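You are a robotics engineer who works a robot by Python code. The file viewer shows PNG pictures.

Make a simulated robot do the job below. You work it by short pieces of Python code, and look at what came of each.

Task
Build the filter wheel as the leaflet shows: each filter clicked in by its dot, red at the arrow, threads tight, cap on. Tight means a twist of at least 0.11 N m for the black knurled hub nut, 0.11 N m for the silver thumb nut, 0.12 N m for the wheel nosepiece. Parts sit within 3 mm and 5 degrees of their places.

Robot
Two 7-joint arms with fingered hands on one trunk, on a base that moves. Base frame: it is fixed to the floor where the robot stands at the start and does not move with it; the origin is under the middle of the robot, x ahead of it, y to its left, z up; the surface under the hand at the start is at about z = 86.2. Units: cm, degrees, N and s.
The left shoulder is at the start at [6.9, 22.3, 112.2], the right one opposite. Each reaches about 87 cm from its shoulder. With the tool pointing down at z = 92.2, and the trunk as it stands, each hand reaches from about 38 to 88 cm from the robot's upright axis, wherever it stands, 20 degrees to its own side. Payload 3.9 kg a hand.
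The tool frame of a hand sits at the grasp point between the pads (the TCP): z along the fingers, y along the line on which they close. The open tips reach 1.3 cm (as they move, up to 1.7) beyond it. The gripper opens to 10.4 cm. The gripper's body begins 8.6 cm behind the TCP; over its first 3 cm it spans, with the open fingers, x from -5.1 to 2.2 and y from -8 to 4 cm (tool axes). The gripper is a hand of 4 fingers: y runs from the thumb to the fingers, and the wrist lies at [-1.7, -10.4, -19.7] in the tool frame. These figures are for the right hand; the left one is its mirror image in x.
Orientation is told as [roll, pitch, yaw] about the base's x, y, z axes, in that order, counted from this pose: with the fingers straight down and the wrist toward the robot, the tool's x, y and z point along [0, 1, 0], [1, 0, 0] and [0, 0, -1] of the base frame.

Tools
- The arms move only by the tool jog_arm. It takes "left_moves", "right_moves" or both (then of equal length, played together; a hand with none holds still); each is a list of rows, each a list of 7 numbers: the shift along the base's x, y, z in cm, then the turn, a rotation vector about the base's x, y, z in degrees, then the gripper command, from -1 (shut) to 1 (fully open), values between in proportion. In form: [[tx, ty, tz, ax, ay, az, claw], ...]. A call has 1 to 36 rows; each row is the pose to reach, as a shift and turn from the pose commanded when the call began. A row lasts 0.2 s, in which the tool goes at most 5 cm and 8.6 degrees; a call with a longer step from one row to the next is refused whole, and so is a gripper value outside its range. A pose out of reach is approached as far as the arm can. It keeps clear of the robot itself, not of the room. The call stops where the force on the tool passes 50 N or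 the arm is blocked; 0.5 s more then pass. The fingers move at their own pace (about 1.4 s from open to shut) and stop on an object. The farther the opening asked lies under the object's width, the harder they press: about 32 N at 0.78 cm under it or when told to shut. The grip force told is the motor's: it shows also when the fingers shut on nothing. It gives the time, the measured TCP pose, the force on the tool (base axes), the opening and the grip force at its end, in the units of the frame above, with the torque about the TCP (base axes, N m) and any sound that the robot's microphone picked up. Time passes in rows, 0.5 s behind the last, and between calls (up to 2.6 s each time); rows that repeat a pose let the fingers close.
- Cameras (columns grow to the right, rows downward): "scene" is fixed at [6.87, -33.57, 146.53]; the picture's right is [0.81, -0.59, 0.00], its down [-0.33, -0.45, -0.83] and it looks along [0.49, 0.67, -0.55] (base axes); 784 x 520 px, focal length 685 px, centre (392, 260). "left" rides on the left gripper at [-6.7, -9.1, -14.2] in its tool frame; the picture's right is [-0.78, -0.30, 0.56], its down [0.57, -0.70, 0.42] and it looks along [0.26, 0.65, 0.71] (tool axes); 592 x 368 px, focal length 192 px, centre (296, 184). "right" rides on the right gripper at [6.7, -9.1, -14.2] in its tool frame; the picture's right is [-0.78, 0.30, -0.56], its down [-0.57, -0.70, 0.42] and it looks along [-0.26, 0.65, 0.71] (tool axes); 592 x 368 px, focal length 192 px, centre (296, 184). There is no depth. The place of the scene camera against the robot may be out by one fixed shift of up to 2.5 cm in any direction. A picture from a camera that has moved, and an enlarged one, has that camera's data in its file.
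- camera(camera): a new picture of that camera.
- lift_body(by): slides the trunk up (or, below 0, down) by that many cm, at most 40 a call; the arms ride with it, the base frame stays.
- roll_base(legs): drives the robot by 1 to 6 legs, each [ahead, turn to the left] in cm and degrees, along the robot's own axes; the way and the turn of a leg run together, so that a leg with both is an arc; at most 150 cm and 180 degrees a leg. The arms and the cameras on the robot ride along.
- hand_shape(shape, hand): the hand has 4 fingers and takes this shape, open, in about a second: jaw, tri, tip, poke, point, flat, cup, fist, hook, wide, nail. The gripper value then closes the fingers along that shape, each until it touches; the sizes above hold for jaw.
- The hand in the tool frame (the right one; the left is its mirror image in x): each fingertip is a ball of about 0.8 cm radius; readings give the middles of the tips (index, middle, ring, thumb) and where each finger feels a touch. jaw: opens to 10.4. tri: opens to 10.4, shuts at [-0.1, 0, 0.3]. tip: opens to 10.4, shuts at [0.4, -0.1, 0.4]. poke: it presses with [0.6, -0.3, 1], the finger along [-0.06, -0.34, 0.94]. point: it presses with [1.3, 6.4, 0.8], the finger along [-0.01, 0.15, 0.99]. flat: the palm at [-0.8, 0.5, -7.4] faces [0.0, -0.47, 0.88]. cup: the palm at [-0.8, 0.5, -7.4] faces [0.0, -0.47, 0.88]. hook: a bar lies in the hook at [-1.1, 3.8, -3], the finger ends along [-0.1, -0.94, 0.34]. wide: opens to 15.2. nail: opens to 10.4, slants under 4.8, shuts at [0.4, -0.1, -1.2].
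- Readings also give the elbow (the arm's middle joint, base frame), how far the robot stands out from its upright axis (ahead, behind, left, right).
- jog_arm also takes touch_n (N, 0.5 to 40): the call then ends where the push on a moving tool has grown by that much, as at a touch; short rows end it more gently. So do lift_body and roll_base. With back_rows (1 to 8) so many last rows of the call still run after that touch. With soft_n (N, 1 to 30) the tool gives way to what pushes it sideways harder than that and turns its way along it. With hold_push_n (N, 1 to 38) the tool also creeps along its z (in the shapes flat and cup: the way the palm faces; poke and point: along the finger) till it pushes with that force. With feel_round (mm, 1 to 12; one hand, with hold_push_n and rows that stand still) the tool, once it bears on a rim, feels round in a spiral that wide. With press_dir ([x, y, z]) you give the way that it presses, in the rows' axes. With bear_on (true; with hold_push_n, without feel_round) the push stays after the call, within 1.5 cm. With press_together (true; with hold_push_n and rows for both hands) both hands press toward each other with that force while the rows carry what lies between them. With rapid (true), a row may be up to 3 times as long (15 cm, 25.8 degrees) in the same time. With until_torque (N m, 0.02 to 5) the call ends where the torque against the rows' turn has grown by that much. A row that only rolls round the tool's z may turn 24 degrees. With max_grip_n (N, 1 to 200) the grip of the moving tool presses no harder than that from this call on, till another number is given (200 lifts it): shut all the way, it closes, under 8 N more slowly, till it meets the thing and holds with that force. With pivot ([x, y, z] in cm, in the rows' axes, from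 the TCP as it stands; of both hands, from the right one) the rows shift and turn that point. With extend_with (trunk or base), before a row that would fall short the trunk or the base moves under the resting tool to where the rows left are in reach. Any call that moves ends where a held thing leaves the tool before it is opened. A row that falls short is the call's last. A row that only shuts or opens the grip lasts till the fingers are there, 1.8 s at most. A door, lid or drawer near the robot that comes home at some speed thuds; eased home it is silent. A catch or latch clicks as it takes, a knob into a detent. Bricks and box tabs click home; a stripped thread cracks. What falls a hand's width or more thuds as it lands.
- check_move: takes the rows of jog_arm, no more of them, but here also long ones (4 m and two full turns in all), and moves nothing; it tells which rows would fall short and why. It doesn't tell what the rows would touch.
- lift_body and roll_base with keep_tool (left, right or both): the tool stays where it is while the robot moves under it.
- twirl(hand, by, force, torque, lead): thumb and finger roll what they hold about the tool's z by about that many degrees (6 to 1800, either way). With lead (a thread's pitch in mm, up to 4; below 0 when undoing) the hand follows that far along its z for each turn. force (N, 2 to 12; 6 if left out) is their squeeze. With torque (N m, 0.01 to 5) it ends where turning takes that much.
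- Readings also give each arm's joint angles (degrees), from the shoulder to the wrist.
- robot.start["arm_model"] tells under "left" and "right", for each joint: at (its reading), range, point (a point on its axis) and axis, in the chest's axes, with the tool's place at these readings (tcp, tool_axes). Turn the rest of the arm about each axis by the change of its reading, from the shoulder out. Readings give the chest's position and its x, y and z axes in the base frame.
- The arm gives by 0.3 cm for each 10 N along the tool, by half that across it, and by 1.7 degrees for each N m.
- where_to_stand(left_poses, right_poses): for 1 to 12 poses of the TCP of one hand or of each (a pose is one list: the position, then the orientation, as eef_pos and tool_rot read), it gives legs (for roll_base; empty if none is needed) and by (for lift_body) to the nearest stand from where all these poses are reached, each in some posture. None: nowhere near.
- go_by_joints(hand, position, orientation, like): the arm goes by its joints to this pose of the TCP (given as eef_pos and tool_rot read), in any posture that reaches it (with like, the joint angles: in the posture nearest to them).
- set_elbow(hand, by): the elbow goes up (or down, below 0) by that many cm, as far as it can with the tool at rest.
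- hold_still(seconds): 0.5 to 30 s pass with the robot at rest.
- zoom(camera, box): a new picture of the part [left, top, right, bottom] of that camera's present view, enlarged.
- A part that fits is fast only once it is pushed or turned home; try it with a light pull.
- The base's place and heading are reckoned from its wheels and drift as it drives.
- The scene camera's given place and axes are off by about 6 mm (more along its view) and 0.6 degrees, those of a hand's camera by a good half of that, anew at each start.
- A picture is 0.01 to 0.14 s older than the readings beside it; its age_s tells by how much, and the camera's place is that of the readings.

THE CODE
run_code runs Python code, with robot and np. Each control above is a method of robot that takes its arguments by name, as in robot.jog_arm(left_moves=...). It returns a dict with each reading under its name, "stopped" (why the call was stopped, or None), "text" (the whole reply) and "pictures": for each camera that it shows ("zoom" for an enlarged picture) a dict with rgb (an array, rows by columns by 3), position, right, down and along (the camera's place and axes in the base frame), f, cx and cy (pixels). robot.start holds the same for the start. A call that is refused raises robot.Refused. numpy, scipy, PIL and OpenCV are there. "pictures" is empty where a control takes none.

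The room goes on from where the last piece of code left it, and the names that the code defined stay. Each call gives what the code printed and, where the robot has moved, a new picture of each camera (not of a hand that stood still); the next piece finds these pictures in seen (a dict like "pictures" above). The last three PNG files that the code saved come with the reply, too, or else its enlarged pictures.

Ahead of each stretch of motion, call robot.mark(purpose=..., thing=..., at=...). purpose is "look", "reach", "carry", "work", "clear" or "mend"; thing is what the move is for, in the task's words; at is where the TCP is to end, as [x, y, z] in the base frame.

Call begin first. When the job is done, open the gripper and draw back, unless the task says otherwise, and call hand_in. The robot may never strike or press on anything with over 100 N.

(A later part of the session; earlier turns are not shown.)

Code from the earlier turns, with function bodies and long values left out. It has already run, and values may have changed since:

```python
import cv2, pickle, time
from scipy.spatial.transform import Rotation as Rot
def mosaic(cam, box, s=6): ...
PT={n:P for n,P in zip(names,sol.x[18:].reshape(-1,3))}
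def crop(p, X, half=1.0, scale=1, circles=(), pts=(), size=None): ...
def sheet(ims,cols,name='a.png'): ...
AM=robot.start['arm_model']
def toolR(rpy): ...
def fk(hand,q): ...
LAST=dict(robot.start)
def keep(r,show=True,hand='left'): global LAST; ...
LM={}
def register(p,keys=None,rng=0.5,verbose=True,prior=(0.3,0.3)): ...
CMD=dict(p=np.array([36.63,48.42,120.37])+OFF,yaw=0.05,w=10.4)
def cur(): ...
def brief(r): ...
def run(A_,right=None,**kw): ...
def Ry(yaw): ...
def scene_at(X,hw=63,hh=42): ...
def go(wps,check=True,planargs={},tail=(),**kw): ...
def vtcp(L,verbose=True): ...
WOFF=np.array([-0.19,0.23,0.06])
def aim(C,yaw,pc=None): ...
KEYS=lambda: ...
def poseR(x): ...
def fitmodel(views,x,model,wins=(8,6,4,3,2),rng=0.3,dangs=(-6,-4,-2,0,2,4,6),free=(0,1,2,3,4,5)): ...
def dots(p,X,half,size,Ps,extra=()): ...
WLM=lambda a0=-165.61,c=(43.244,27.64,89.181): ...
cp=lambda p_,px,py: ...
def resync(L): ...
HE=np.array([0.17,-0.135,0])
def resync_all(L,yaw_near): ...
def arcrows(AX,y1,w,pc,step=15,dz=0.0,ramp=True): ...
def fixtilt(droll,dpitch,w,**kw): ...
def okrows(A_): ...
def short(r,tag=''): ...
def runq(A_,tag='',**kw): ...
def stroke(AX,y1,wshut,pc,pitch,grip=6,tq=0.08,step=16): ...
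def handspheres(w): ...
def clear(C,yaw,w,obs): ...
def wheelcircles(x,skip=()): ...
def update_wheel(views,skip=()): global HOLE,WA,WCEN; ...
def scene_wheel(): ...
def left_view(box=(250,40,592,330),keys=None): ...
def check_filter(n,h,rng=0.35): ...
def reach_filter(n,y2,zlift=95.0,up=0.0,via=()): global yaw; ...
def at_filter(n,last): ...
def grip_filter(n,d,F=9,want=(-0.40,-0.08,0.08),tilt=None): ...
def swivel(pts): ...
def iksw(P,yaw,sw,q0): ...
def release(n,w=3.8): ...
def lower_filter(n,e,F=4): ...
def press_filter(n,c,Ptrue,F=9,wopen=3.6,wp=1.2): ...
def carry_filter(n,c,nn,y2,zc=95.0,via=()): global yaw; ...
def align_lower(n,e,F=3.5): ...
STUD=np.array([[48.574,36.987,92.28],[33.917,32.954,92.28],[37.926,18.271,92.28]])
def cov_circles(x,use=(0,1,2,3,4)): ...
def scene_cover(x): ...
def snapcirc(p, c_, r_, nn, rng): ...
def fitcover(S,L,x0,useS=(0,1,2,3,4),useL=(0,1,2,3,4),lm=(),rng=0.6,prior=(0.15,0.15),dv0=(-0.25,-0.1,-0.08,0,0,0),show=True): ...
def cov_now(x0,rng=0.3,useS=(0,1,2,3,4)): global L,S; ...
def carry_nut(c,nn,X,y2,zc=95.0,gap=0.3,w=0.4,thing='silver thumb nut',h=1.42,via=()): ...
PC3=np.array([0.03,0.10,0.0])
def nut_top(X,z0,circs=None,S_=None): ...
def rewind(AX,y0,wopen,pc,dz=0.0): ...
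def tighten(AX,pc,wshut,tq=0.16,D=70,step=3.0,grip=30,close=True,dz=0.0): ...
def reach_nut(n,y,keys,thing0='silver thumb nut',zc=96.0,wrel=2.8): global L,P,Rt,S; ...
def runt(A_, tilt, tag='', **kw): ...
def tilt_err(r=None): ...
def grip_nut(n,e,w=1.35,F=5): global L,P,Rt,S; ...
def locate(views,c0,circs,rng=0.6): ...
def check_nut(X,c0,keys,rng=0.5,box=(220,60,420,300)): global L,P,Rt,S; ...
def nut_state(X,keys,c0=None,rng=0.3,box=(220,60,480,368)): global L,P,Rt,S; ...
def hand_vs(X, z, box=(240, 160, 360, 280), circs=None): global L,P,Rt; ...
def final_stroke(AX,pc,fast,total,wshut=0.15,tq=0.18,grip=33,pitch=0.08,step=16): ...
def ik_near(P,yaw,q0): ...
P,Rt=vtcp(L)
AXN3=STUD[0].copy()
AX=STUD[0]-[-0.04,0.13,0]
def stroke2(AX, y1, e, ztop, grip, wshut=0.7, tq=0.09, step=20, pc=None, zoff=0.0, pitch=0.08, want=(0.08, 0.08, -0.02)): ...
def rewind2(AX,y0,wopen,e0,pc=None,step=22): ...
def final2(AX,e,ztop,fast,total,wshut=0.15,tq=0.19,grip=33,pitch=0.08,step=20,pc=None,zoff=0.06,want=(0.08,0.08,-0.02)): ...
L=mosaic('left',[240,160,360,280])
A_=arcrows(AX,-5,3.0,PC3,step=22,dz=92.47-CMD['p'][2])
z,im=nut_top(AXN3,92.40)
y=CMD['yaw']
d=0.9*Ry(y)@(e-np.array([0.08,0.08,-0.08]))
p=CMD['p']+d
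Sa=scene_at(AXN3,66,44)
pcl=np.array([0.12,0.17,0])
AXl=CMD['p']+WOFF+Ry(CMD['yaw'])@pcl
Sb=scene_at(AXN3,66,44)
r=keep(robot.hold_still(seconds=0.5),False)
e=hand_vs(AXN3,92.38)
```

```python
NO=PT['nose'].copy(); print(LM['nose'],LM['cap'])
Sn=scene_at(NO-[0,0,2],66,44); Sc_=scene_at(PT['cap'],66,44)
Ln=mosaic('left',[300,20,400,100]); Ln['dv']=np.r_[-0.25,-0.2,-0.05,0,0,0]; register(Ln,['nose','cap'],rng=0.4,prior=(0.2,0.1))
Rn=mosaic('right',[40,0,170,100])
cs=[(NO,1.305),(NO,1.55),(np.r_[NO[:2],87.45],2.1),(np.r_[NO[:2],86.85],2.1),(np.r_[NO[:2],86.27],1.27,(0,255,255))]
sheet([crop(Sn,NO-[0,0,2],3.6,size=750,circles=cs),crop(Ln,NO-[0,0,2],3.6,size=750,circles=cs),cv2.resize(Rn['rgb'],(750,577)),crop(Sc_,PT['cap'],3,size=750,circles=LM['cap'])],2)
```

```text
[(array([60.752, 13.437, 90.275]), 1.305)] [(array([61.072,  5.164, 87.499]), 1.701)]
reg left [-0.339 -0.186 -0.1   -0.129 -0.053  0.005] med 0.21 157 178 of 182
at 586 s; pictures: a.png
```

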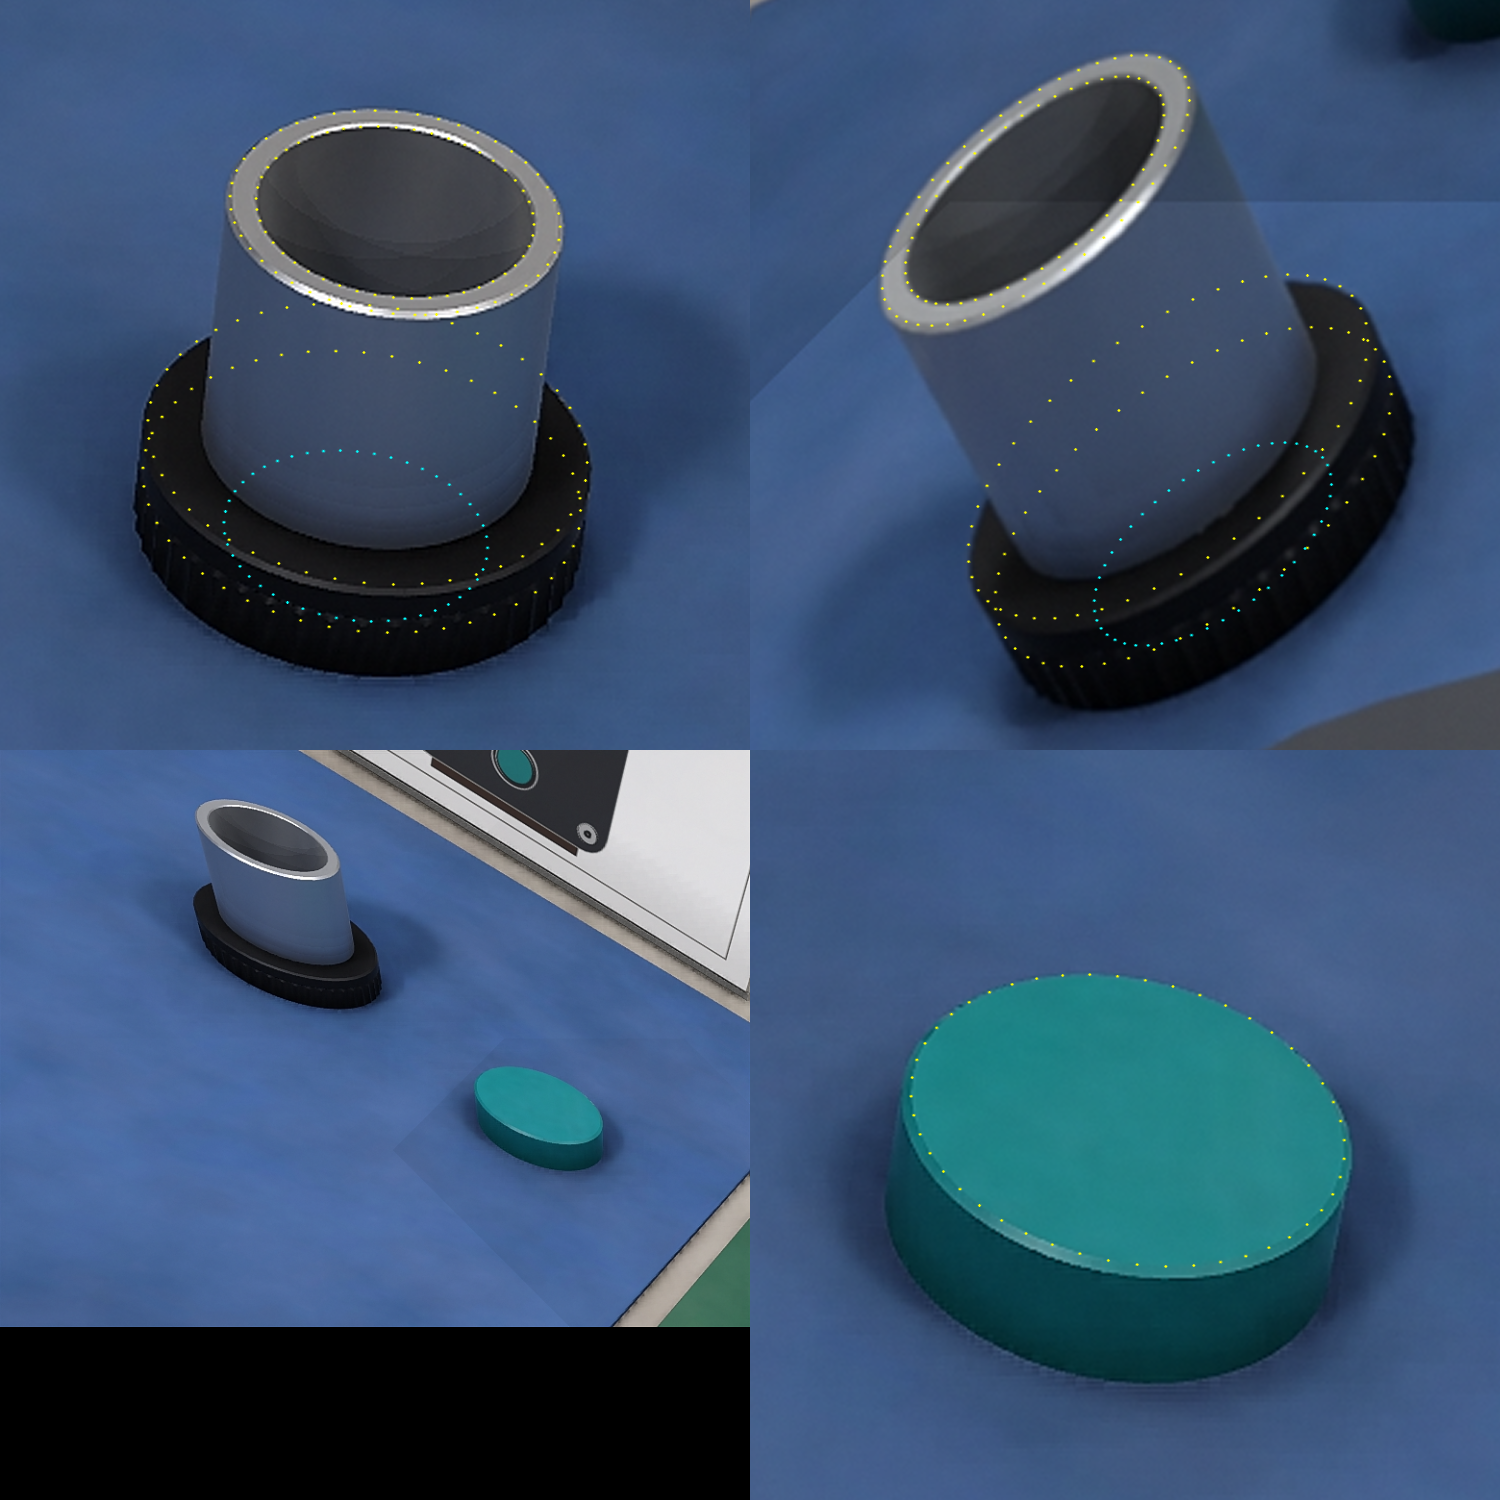

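```python
def nose_model(cp):
    az=np.arctan2(cp[1],cp[0]); dist=np.hypot(cp[0],cp[1]); Xs=[]; Ts=[]
    def arc(z,r_,a0,a1,n):
        t=az+np.radians(np.linspace(a0,a1,n)); Xs.append(np.stack([r_*np.cos(t),r_*np.sin(t),np.full(n,z)],1)); Ts.append(np.stack([-np.sin(t),np.cos(t),0*t],1))
    arc(0,1.305,0,357,100); arc(0,1.55,100,260,50); arc(-2.93,1.585,-70,70,40); arc(-3.98,2.12,-75,75,60)
    for s_ in (-1,1):
        t=az+s_*np.arccos(1.585/dist); zz=np.linspace(-0.15,-2.0,25); Xs.append(np.stack([1.585*np.cos(t)+0*zz,1.585*np.sin(t)+0*zz,zz],1)); Ts.append(np.tile([0,0,1.],(25,1)))
    return np.concatenate(Xs),np.concatenate(Ts)
xn,Ps=fitmodel([Sn,Ln],np.r_[NO,0,0,0],nose_model,wins=(4,3,2),rng=0,free=(0,1,2,3,4))
sheet([dots(p_,NO-[0,0,2],3.6,600,X_) for p_,X_ in zip((Sn,Ln),Ps)],2,'b.png')
CMD['p']=np.array([48.32,36.60,92.15]); CMD['yaw']=-30.9
LM['nut3']=[(np.r_[AXN3[:2],92.38],0.955)]
p=CMD['p'].copy(); y0=CMD['yaw']; T=aim([NO[0],NO[1],89.72],-36,[0.1,0.02,0])
robot.mark(purpose='clear',thing='silver thumb nut',at=[float(p[0]),float(p[1]),95.5]); runq([[*p,y0,2.9]],'open')
robot.mark(purpose='reach',thing='wheel nosepiece',at=[float(t) for t in T])
r=go([[p[0],p[1],96.0,y0,2.9],[T[0],T[1],96.0,-36,4.4],[*T,-36,4.4]],planargs=dict(rad=2.5,vmax=3.6,acc=1.0,vend=0.5)); print(r['left_elbow'])
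print(nut_top(AXN3,92.385)[0])
e=hand_vs(NO,NO[2],circs=[(0,1.305),(0,1.55)])
S=scene_at(NO-[0,0,1]); tp=np.array([P+Rt@(HE+t) for t in r['left_fingertips']])
sheet([crop(p_,NO,4,size=600,circles=[(NO,1.305)],pts=tp) for p_ in (S,L)],2)
```

```text
model [60.759 13.436 90.282] rot [ 0.1  -0.01  0.  ] med 0.26 496 567 | in tool(cmd) [-13.654  22.673   1.904] dyaw 30.85
open t 587.6 | stop None | rot [0.0, 0.3, -31.4] F [0.1, 0.5, 1.0] T [0.0, 0.03, 0.03] w 3.04 gf 0.0 q [96.9, 95.1, -110.7, 106.3, 112.5, -32.5, -13.9] []
t 591.1 stop None | pos(w) [60.88 13.16 89.68] rot [0.1, 0.4, -36.6] | cmd [60.867 13.138 89.66 ] -36.0 | F [-0.5, 0.2, -0.5] T [0.01, 0.01, 0.01] | w 4.37 gf 0.1
    left_fingertips: [[-0.86, 2.98, 0.38], [1.09, 3.06, 0.39], [3.01, -0.75, -5.43], [0.02, -3.06, 0.3]]
    left_joint angles: [96.1, 53.0, -107.2, 83.1, 103.7, -28.8, 9.2]
    left joints allow a turn about the tool's z of: [50.0, 0.0]
[24.21, 35.2, 122.14]
   top z 92.389 side -0.02 151 179
92.38893088345628
reg left [-0.036 -0.312 -0.166 -0.002  0.002 -0.   ] med 0.58 88 130 of 173
   part in true tool [-0.111 -0.314 -0.82 ] true-cmd-WOFF [ 0.39  -0.023 -0.266]
at 591 s; pictures: scene, left, b.png, a.png
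```

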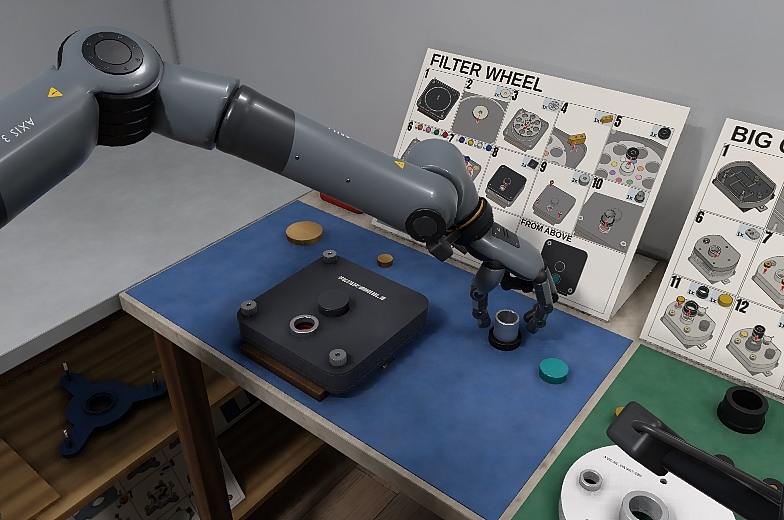

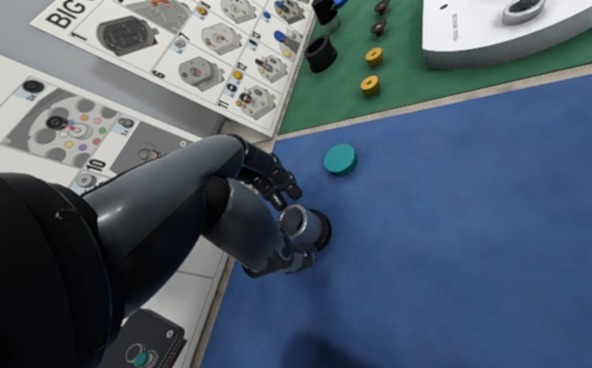

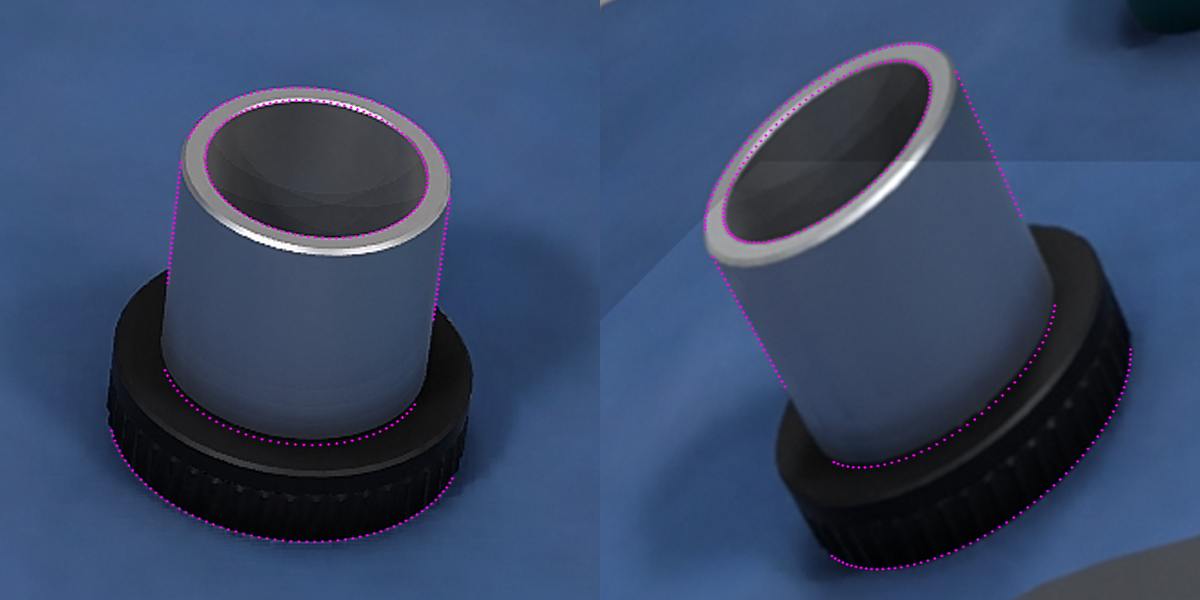

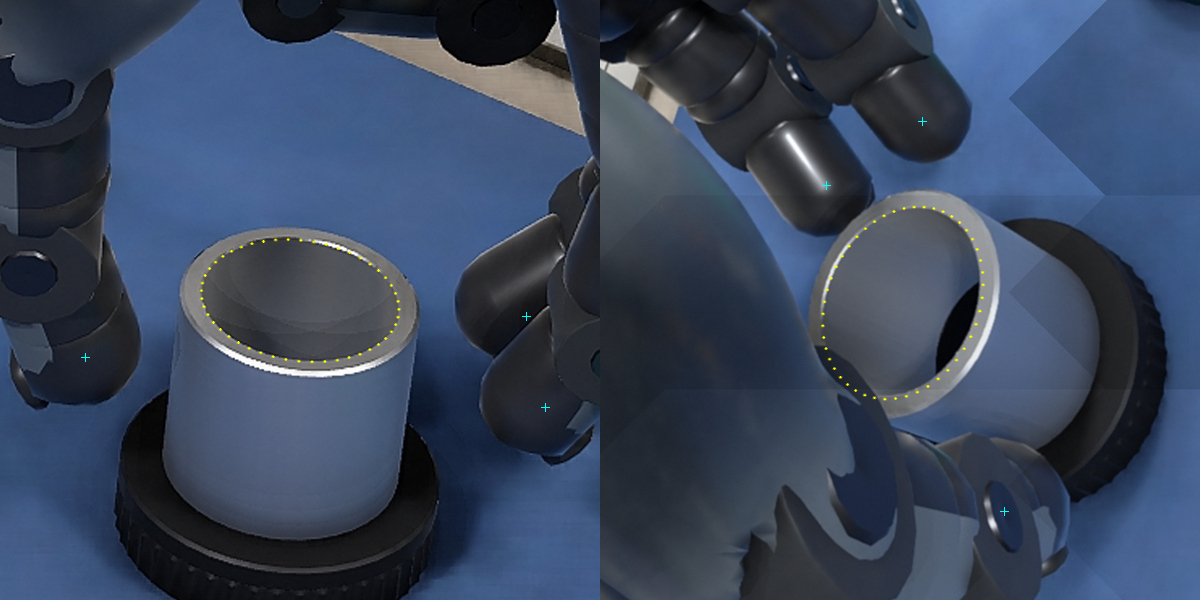

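```python
lo_,hi_=np.array(AM['left']['range']).T
def simpath(q0,wps,CHv,n=40):
    q=np.array(q0,float); out=[]
    p,R,_=fk('left',q); cur_=np.r_[p+CHv,wps[0][3]]
    for w in wps[1:]:
        for f in np.linspace(0,1,n+1)[1:]:
            t=cur_+(np.array(w)-cur_)*f; Rt_=toolR([0,0,t[3]]); qp=q.copy()
            for it in range(3):
                p,R,_=fk('left',q); err=np.r_[(t[:3]-p-CHv)/100,Rot.from_matrix(Rt_@R.T).as_rotvec()*0.3]; J=np.zeros((6,7))
                for j in range(7):
                    q2=q.copy(); q2[j]+=0.01; p2,R2,_=fk('left',q2); J[:,j]=np.r_[(p2-p)/100,Rot.from_matrix(R2@R.T).as_rotvec()*0.3]/np.radians(0.01)
                free=np.ones(7,bool)
                for k in range(3):
                    Jf=J*free; dq=np.degrees(Jf.T@np.linalg.solve(Jf@Jf.T+1e-5*np.eye(6),err)); bad=((q+dq>hi_)|(q+dq<lo_))&free
                    if not bad.any(): break
                    free&=~bad
                q=np.clip(q+dq,lo_,hi_)
        cur_=np.array(w,float); out.append((w[3],q.round(0).astype(int).tolist(),round(float(np.linalg.svd(J)[1][-1]),3)))
    return out
CHn=np.array(LAST['chest position']); print(CHn)
print('test',simpath([54.1,46.2,-54.7,98.2,56.2,-59.2,23.6],[[0,0,0,-36],[54.6,6.3,95,-36],[48.6,36.7,95,-36],[48.6,36.7,92.7,-36],[48.6,36.7,92.7,-183],[48.6,36.7,92.7,62]],CHn,n=15))
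qn=np.array(LAST['left_joint angles']); print('sw',swivel(fk('left',qn)[2]))
CH=CHn; ql=iksw(CMD['p'],-36,65,np.array([59,48,-51,86,64,-61,17.]))[0]
for tag,q_ in (('as is',qn),('low',ql)):
    for up in (0,10):
        W_=[[0,0,0,-36],[60.9,13.1,99.7,-36],[38.2,26,99.7,-36],[38.2,26,94.8,-36],[38.2,26,94.8,-190],[38.2,26,94.8,30],[38.2,26,94.8,-190],[38.2,26,94.8,30]]
        print(tag,up,simpath(q_,W_,CHn+[0,0,up],n=15)[2:])
```

```text
[ -9.82  -0.1  114.06]
test [(-36, [59, 48, -51, 101, 62, -66, 25], 0.118), (-36, [31, 87, -28, 104, 99, -56, -14], 0.095), (-36, [30, 86, -29, 104, 97, -54, -15], 0.097), (-183, [90, 52, -100, 55, 121, -113, -166], 0.064), (62, [114, 78, -132, 115, 68, -70, 123], 0.118)]
sw 123.15525029390638
as is 0 [(-36, [108, 110, -118, 138, 86, -35, 12], 0.067), (-190, [102, 67, -103, 99, 130, -103, -145], 0.127), (30, [113, 94, -126, 143, 51, -70, 109], 0.114), (-190, [105, 66, -107, 99, 132, -101, -146], 0.126), (30, [121, 93, -134, 143, 52, -68, 110], 0.111)]
as is 10 [(-36, [98, 99, -130, 132, 55, -17, 34], 0.038), (-190, [92, 61, -105, 96, 124, -93, -147], 0.118), (30, [92, 87, -124, 139, 31, -67, 122], 0.114), (-190, [93, 61, -106, 96, 124, -93, -147], 0.118), (30, [89, 87, -121, 139, 31, -67, 121], 0.114)]
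low 0 [(-36, [0, 94, -2, 135, 85, -50, 12], 0.048), (-190, [83, 69, -79, 100, 122, -112, -138], 0.133), (30, [-41, 129, 33, 140, 60, -63, 111], 0.105), (-190, [-65, 142, 65, 104, 133, -97, -150], 0.124), (30, [-28, 138, 19, 141, 63, -55, 116], 0.092)]
low 10 [(-36, [6, 88, -25, 132, 66, -41, 14], 0.079), (-190, [59, 60, -62, 98, 104, -114, -137], 0.127), (30, [31, 82, -58, 138, 28, -81, 103], 0.112), (-190, [63, 61, -67, 98, 106, -111, -138], 0.126), (30, [39, 85, -66, 138, 29, -79, 106], 0.118)]
at 591 s; pictures: none, as the robot has not moved
```

```python
L=mosaic('left',[250,120,390,280]); L['dv']=np.r_[-0.2,-0.25,-0.08,0,0,0]; LM['nose']=[(xn[:3].copy(),1.305)]; register(L,['nose','cap'],rng=0.4,prior=(0.25,0.06)); L['cmd']=cur(); P,Rt=vtcp(L)
e=Rt.T@(xn[:3]-P)-HE; print(e,'true-cmd-WOFF',P+Rt@HE-CMD['p']-WOFF)
y=CMD['yaw']; d=0.8*Ry(y)@np.r_[e[0]-0.1,e[1]-0.02,0]; p=CMD['p']+d
r=runq([[*p,y,3.8]]+[[*p,y,2.5]]*3,'grip',max_grip_n=8); print(r['left_fingertips'],r['left_touch'])
LM.pop('nose')
def check_nose(x0,keys,box=(220,60,420,330),rng=0.3,prior=(0.3,0.3),ref=None):
    global S,L,P,Rt
    dv=L['dv'].copy(); S=scene_at(x0[:3]-[0,0,2.3],66,44); L=mosaic('left',list(box)); L['dv']=np.r_[dv[:3],0,0,0]; register(L,keys,rng=0.32,prior=prior); L['cmd']=cur(); P,Rt=vtcp(L)
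    x0=np.array(x0,float); x0[:3]=locate([S,L],x0[:3],[(0,1.305),(0,1.55)],rng)
    x,Ps=fitmodel([S,L],x0,nose_model,wins=(12,8,5,3,2),rng=0,free=(0,1,2,3,4)); b=x[:3]-4.0*poseR(x)[:,2]
    print('top in true tool',Rt.T@(x[:3]-P)-HE,'bottom',b, '' if ref is None else ('- port',b-ref))
    ex=[] if ref is None else [(ref,1.785,(0,255,255))]
    sheet([dots(p_,x[:3]-[0,0,2.3],4.2,750,X_,extra=ex) for p_,X_ in zip((S,L),Ps)],2); return x,b
xn,b=check_nose(xn,['cap'],box=(250,120,390,280),prior=(0.1,0.05))
```

```text
reg left [-0.302 -0.336  0.065  0.104 -0.142  0.011] med 0.3 158 164 of 182
vtcp [60.843 13.133 89.711] [  0.36   0.36 -36.58] minus cmd [-0.024 -0.005  0.051]
[ 0.028 -0.116 -0.568] true-cmd-WOFF [ 0.159 -0.018 -0.007]
grip t 593.1 | stop None | rot [0.1, 0.4, -36.6] F [0.4, -0.9, -0.5] T [0.0, 0.04, -0.01] w 2.66 gf 7.4 q [96.2, 53.2, -107.4, 83.5, 103.5, -28.7, 9.5] []
[[-0.9, 2.11, 0.41], [1.14, 2.03, 0.27], [3.04, -0.75, -6.19], [0.0, -2.14, 0.31]] [[-0.61, 1.47, 0.43], [0.79, 1.44, 0.26], None, [0.12, -1.53, 0.14]]
reg left [-0.15  -0.166 -0.073  0.002  0.002 -0.002] med 0.17 91 97 of 103
vtcp [60.741 13.112 89.706] [  0.12   0.35 -36.54] minus cmd [-0.004 -0.043  0.046]
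locate [60.821 13.277 90.342] [-0.4  0.5 -0.4 -0.2]
model [60.837 13.284 90.357] rot [-0.68  0.14  0.  ] med 0.41 364 475 | in tool(cmd) [ 0.084  0.288 -0.637] dyaw 36.0
top in true tool [ 0.027  0.106 -0.65 ] bottom [60.827 13.237 86.357]
at 593 s; pictures: scene, left, a.png
```

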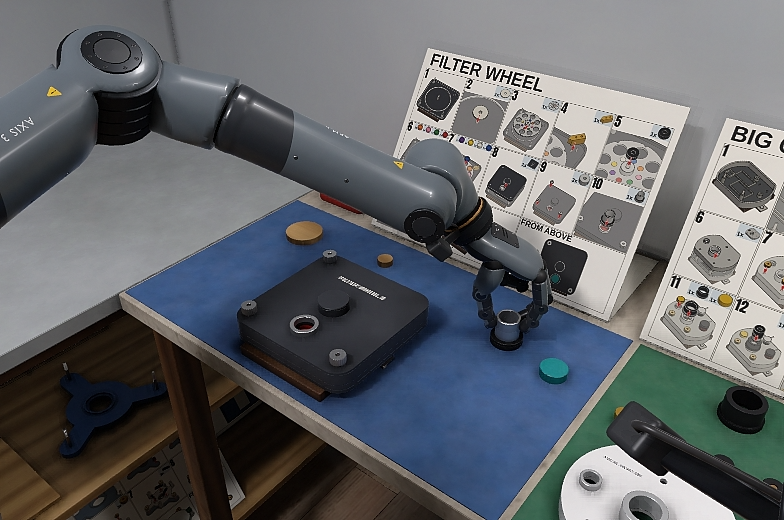

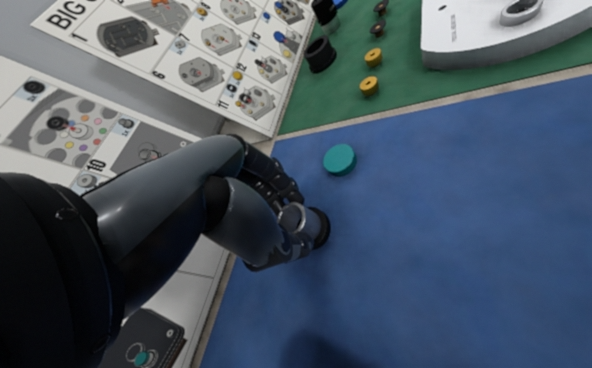

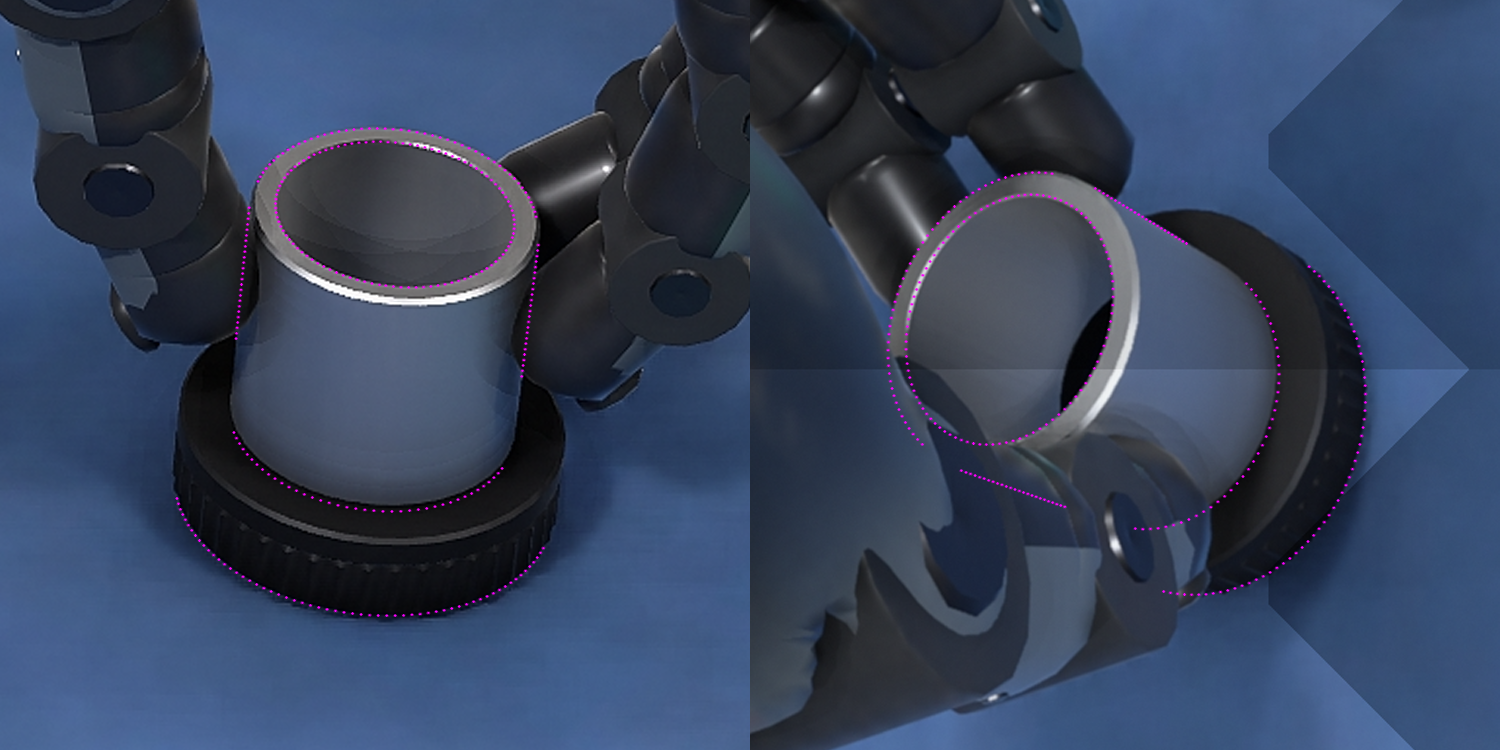

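```python
PORT=LM['port'][0][0].copy()
c=CMD['p']+WOFF+Ry(CMD['yaw'])@np.array([0.05,0.1,-0.62])
r=carry_nut(c,np.array([0,0,1.]),PORT,-38,zc=97.3,gap=0.45,w=2.5,thing='wheel nosepiece',h=4.0)
L['dv']=np.r_[-0.22,-0.15,-0.08,0,0,0]
xn,b=check_nose(np.r_[PORT+[0,0,4.45],0,0,0],['cap','nut1','nut2','nut3','knob'],box=(220,100,480,368),rng=0.6,ref=PORT); print('true-cmd-WOFF',P+Rt@HE-CMD['p']-WOFF)
```

```text
t 596.6 stop None | pos(w) [38.06 25.97 95.67] rot [-0.2, 0.2, -38.4] | cmd [38.088 25.996 95.525] -38.0 | F [0.4, 0.0, -0.7] T [0.0, 0.01, -0.03] | w 2.51 gf 1.9
    left_fingertips: [[-0.9, 2.11, 0.41], [1.11, 1.99, 0.37], [2.93, -0.62, -6.11], [-0.17, -2.23, 0.28]]
    left_touch: [[-0.67, 1.57, 0.48], [0.81, 1.49, 0.45], -, [-0.03, -1.5, 0.28]]
    left_joint angles: [107.5, 109.6, -115.7, 137.0, 92.2, -36.4, 6.5]
    left joints allow a turn about the tool's z of: [190.0, -30.0]
reg left [-0.23  -0.147 -0.136 -0.157 -0.19  -0.111] med 0.23 187 223 of 345
vtcp [37.951 26.03  95.483] [  0.     0.01 -38.45] minus cmd [-0.137  0.034 -0.042]
locate [37.968 26.174 96.115] [-0.6  1.  -0.9 -0.3]
model [37.985 26.197 96.113] rot [-0.05 -0.49  0.  ] med 0.52 379 476 | in tool(cmd) [ 0.031  0.087 -0.528] dyaw 38.0
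top in true tool [-0.018  0.058 -0.63 ] bottom [38.02  26.194 92.113] ('- port', array([ 0.012, -0.01 ,  0.358]))
true-cmd-WOFF [ 0.053  0.021 -0.102]
at 597 s; pictures: scene, left, a.png
```

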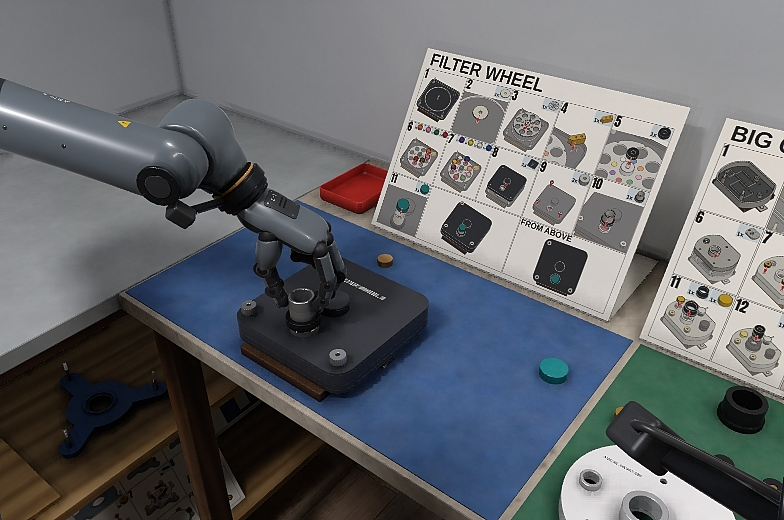

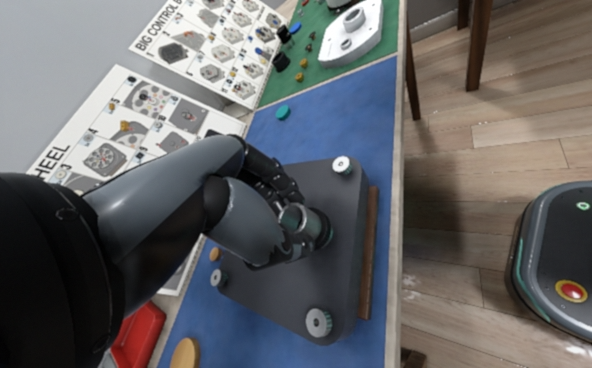

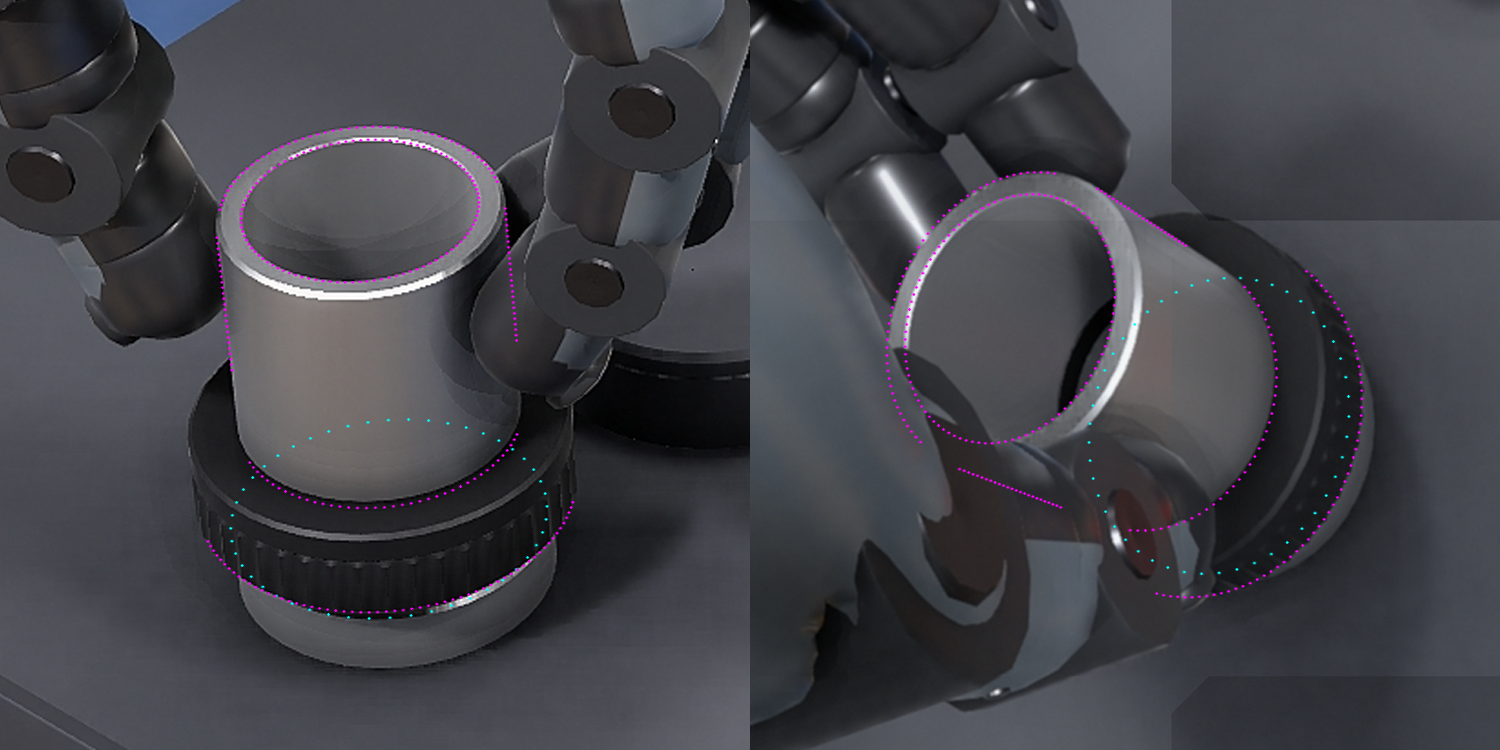

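```python
p=CMD['p'].copy(); y=CMD['yaw']
r=run([[p[0],p[1],p[2]-dz,y,2.5] for dz in (0.1,0.24,0.38,0.52,0.66,0.8,0.92)],touch_n=2.5)
xn,b=check_nose(xn-[0,0,0.75,0,0,0],['cap','nut1','nut2','nut3'],box=(220,100,480,368),rng=0.5,ref=PORT); print('true-cmd-WOFF',P+Rt@HE-CMD['p']-WOFF)
```

```text
t 598.5 stop None | pos(w) [38.14 26.01 94.64] rot [-0.2, 0.2, -38.4] | cmd [38.088 25.996 94.605] -38.0 | F [-0.6, -0.3, 2.0] T [0.03, 0.0, 0.02] | w 2.56 gf 4.9
    left_fingertips: [[-0.9, 2.11, 0.41], [1.13, 1.88, 0.37], [3.08, -0.58, -5.82], [0.01, -2.18, 0.29]]
    left_touch: [[-0.6, 1.59, 0.39], [0.76, 1.52, 0.34], -, [0.09, -1.53, 0.39]]
    left_joint angles: [106.2, 108.9, -116.2, 136.7, 90.5, -34.8, 7.2]
    left joints allow a turn about the tool's z of: [190.0, -40.0]
reg left [-0.223 -0.076 -0.206 -0.198 -0.071 -0.152] med 0.23 181 206 of 223
vtcp [38.051 26.002 94.622] [  0.03  -0.03 -38.44] minus cmd [-0.037  0.006  0.017]
locate [38.04  26.196 95.253] [-0.2  0.4 -0.3 -0.1]
model [38.048 26.184 95.302] rot [ 0.01 -0.19  0.  ] med 0.51 372 455 | in tool(cmd) [ 0.06   0.144 -0.637] dyaw 38.0
top in true tool [-0.029  0.02  -0.68 ] bottom [38.061 26.185 91.302] ('- port', array([ 0.054, -0.019, -0.453]))
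true-cmd-WOFF [ 0.153 -0.007 -0.043]
at 598 s; pictures: scene, left, a.png
```

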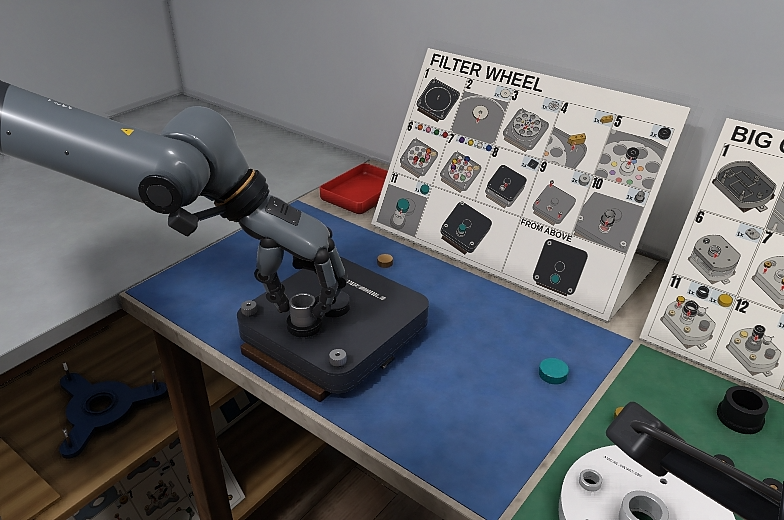

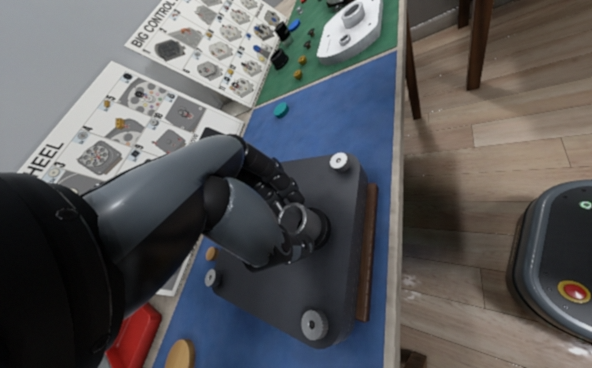

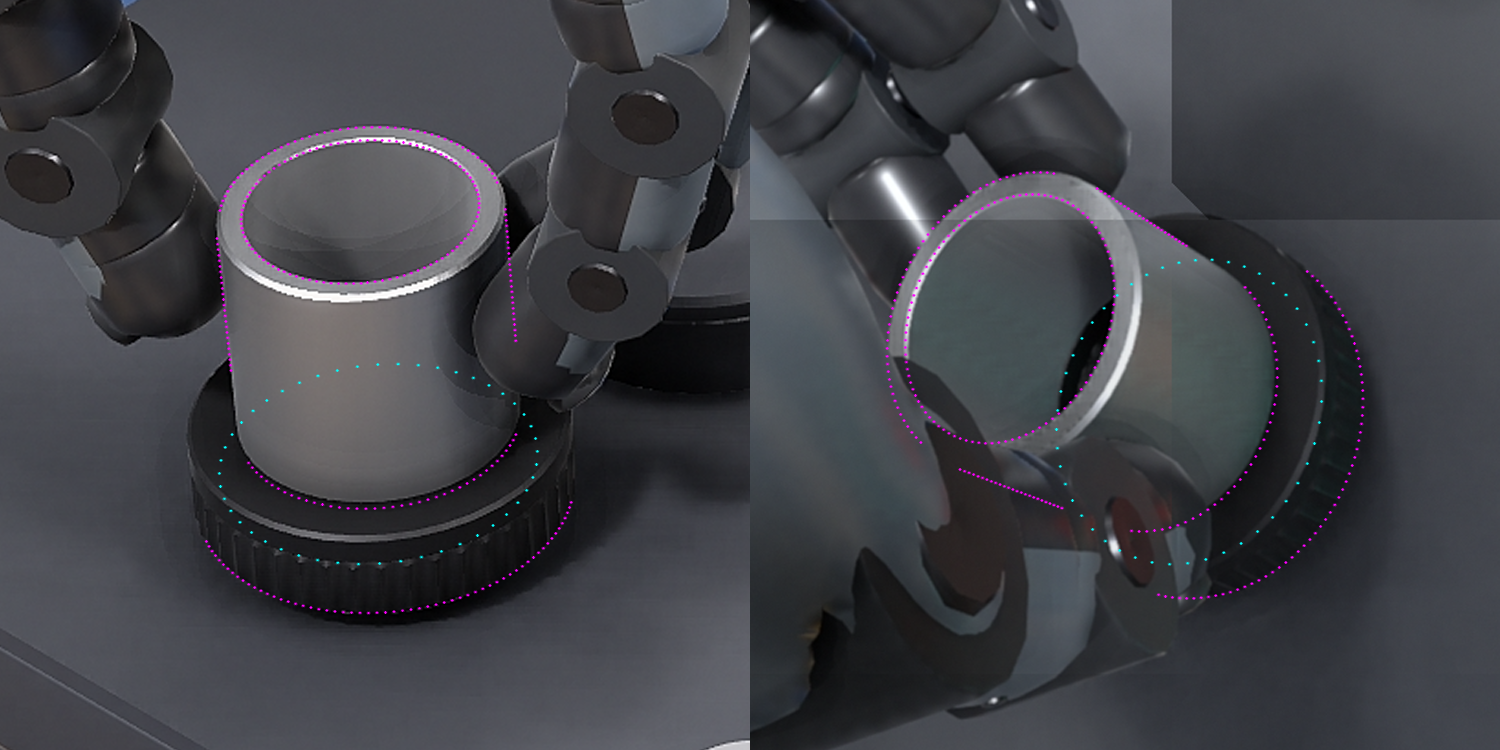

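```python
AXP=np.array([38.03,26.195,95.3]); NT=[(0,1.305)]
def nose_top(z0,S_=None): return nut_top(AXP,z0,circs=NT,S_=S_)
z,im0=nose_top(95.29,S); ZS=[z]
PCP=np.array([0.03,0.05,0]); AX=AXP-[0.10,0.0,0]
robot.mark(purpose='work',thing='wheel nosepiece',at=[38.1,26.0,94.3])
A_=[[*CMD['p'],CMD['yaw'],2.0]]+arcrows(AX,-190,2.0,PCP,step=14,dz=-0.04); assert okrows(A_)
r=runq(A_,'turn',until_torque=0.09,max_grip_n=8)
assert not r['stopped']
A_=[[*CMD['p'],CMD['yaw'],4.2]]+arcrows(AX,20,4.2,PCP,step=22); assert okrows(A_); r=runq(A_,'back')
z,im=nose_top(z-0.03); ZS.append(z); print(np.round(ZS,3))
L['dv']=np.r_[-0.22,-0.15,-0.08,0,0,0]
xn,b=check_nose(np.r_[AXP[:2],z,0,0,0],['cap','nut1','nut2','nut3','knob'],box=(220,60,480,368),rng=0.3,ref=PORT); print('true-cmd-WOFF',P+Rt@HE-CMD['p']-WOFF)
```

```text
top z 95.296 side -0.023 83 90
turn t 601.7 | stop None | rot [0.1, 0.3, 169.3] F [1.6, -2.2, 0.8] T [-0.03, 0.02, -0.02] w 2.47 gf 8.1 q [100.8, 67.2, -101.4, 99.2, 129.1, -103.5, -145.3] []
back t 607.3 | stop None | rot [0.1, 0.6, 19.6] F [0.7, -1.4, 0.1] T [0.0, -0.02, 0.02] w 4.21 gf 0.1 q [24.1, 88.3, -30.2, 143.6, 47.5, -81.2, 85.1] []
   top z 95.27 side -0.034 70 82
[95.296 95.27 ]
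reg left [-0.064 -0.098 -0.154  0.073 -0.193 -0.012] med 0.31 135 178 of 302
vtcp [38.148 26.069 94.656] [ 0.08  0.18 19.77] minus cmd [0.065 0.149 0.091]
locate [38.011 26.106 95.321] [ 1.2 -0.5 -0.1  1. ]
model [38.056 26.216 95.224] rot [ 0.61 -0.67  0.  ] med 0.65 303 438 | in tool(cmd) [ 0.007  0.175 -0.599] dyaw -20.0
top in true tool [ 0.     0.096 -0.568] bottom [38.102 26.259 91.224] ('- port', array([ 0.095,  0.055, -0.531]))
true-cmd-WOFF [0.07  0.034 0.031]
at 607 s; pictures: scene, left, a.png
```

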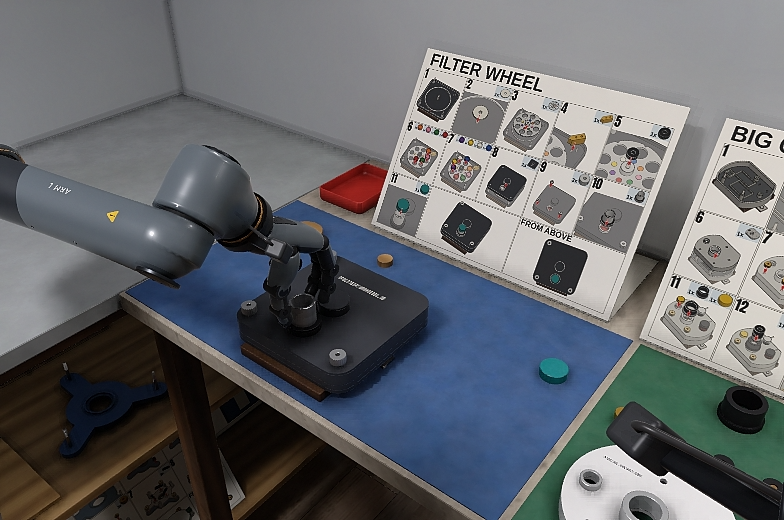

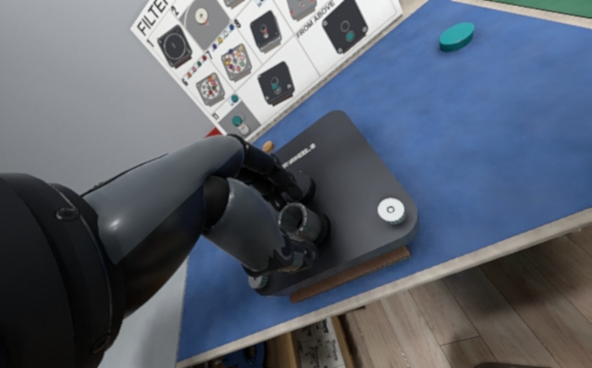

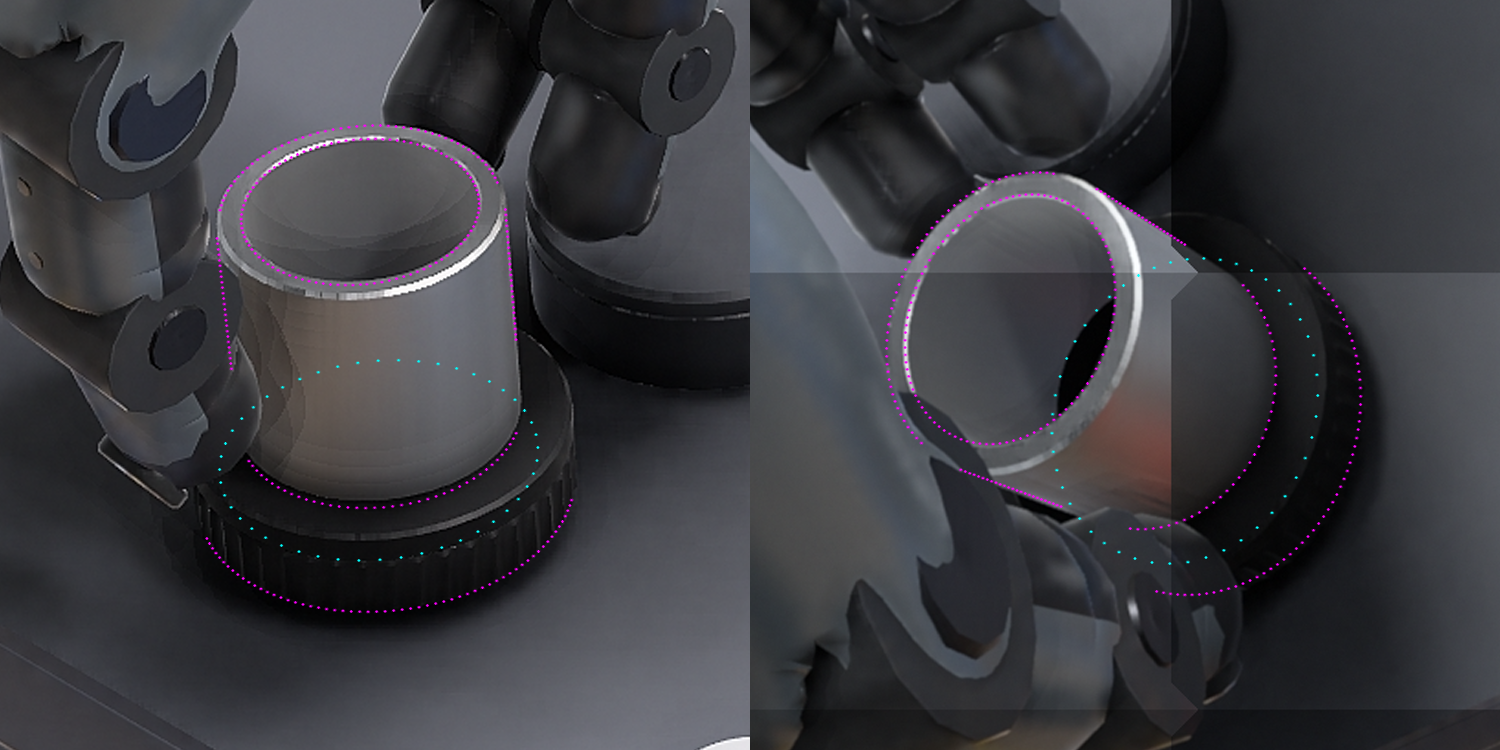

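```python
ims=[]
for k in range(4):
    r=stroke(AX,-198,1.9,PCP,0.07,grip=15,tq=0.09,step=20)
    if r['stopped']: print([l for l in r['text'].split('\n') if 'stop' in l or 'heard' in l]); break
    r=rewind(AX,20,4.2,PCP); z,im=nose_top(ZS[-1]-0.04); ZS.append(z); ims.append(im)
    if ZS[-2]-ZS[-1]<0.022: break
print(np.round(ZS,3)); sheet(ims[-2:],2)
```

```text
turn t 611.4 | stop None | rot [0.4, 0.1, 161.3] F [2.4, -1.1, 0.6] T [0.02, 0.03, 0.07] w 2.45 gf 14.7 q [81.1, 67.5, -76.4, 101.9, 117.5, -115.1, -144.4] []
back t 616.7 | stop None | rot [0.1, 0.3, 19.8] F [0.1, 0.6, -0.2] T [-0.02, 0.0, 0.0] w 4.22 gf 0.0 q [26.3, 90.1, -33.6, 143.7, 47.2, -79.5, 86.6] []
   top z 95.218 side -0.021 74 80
turn t 620.9 | stop None | rot [-0.1, 0.3, 161.4] F [-0.1, 1.0, 1.6] T [0.0, 0.0, 0.05] w 2.26 gf 14.8 q [80.7, 67.4, -75.9, 102.1, 117.1, -115.2, -143.9] []
back t 626.6 | stop None | rot [0.2, 0.2, 19.5] F [-0.8, -0.3, -0.4] T [0.03, -0.02, -0.02] w 4.11 gf 0.2 q [24.0, 88.4, -31.2, 143.6, 46.4, -80.7, 85.4] []
   top z 95.176 side -0.034 76 88
turn t 630.5 | stop None | rot [0.0, 0.3, 161.4] F [1.4, -0.4, 1.0] T [-0.03, -0.03, 0.03] w 2.47 gf 10.3 q [80.7, 67.5, -76.0, 102.2, 117.2, -115.2, -143.9] []
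back t 635.8 | stop None | rot [-0.3, 0.1, 19.3] F [0.2, -0.8, 0.4] T [0.01, 0.01, -0.02] w 4.2 gf 0.2 q [23.3, 89.1, -31.5, 143.7, 45.7, -79.3, 85.8] []
   top z 95.134 side -0.033 68 84
turn t 639.6 | stop None | rot [0.2, 0.3, 161.5] F [1.7, -2.0, -0.1] T [-0.03, 0.03, 0.02] w 2.52 gf 15.1 q [82.3, 67.7, -77.9, 102.2, 117.9, -114.2, -144.5] []
back t 645.0 | stop None | rot [0.2, 0.1, 19.8] F [-0.3, -0.3, -0.3] T [0.05, -0.01, -0.02] w 4.12 gf 0.1 q [24.8, 89.0, -31.7, 143.7, 47.0, -80.4, 85.9] []
   top z 95.087 side -0.024 72 83
[95.296 95.27  95.218 95.176 95.134 95.087]
at 645 s; pictures: scene, a.png
```

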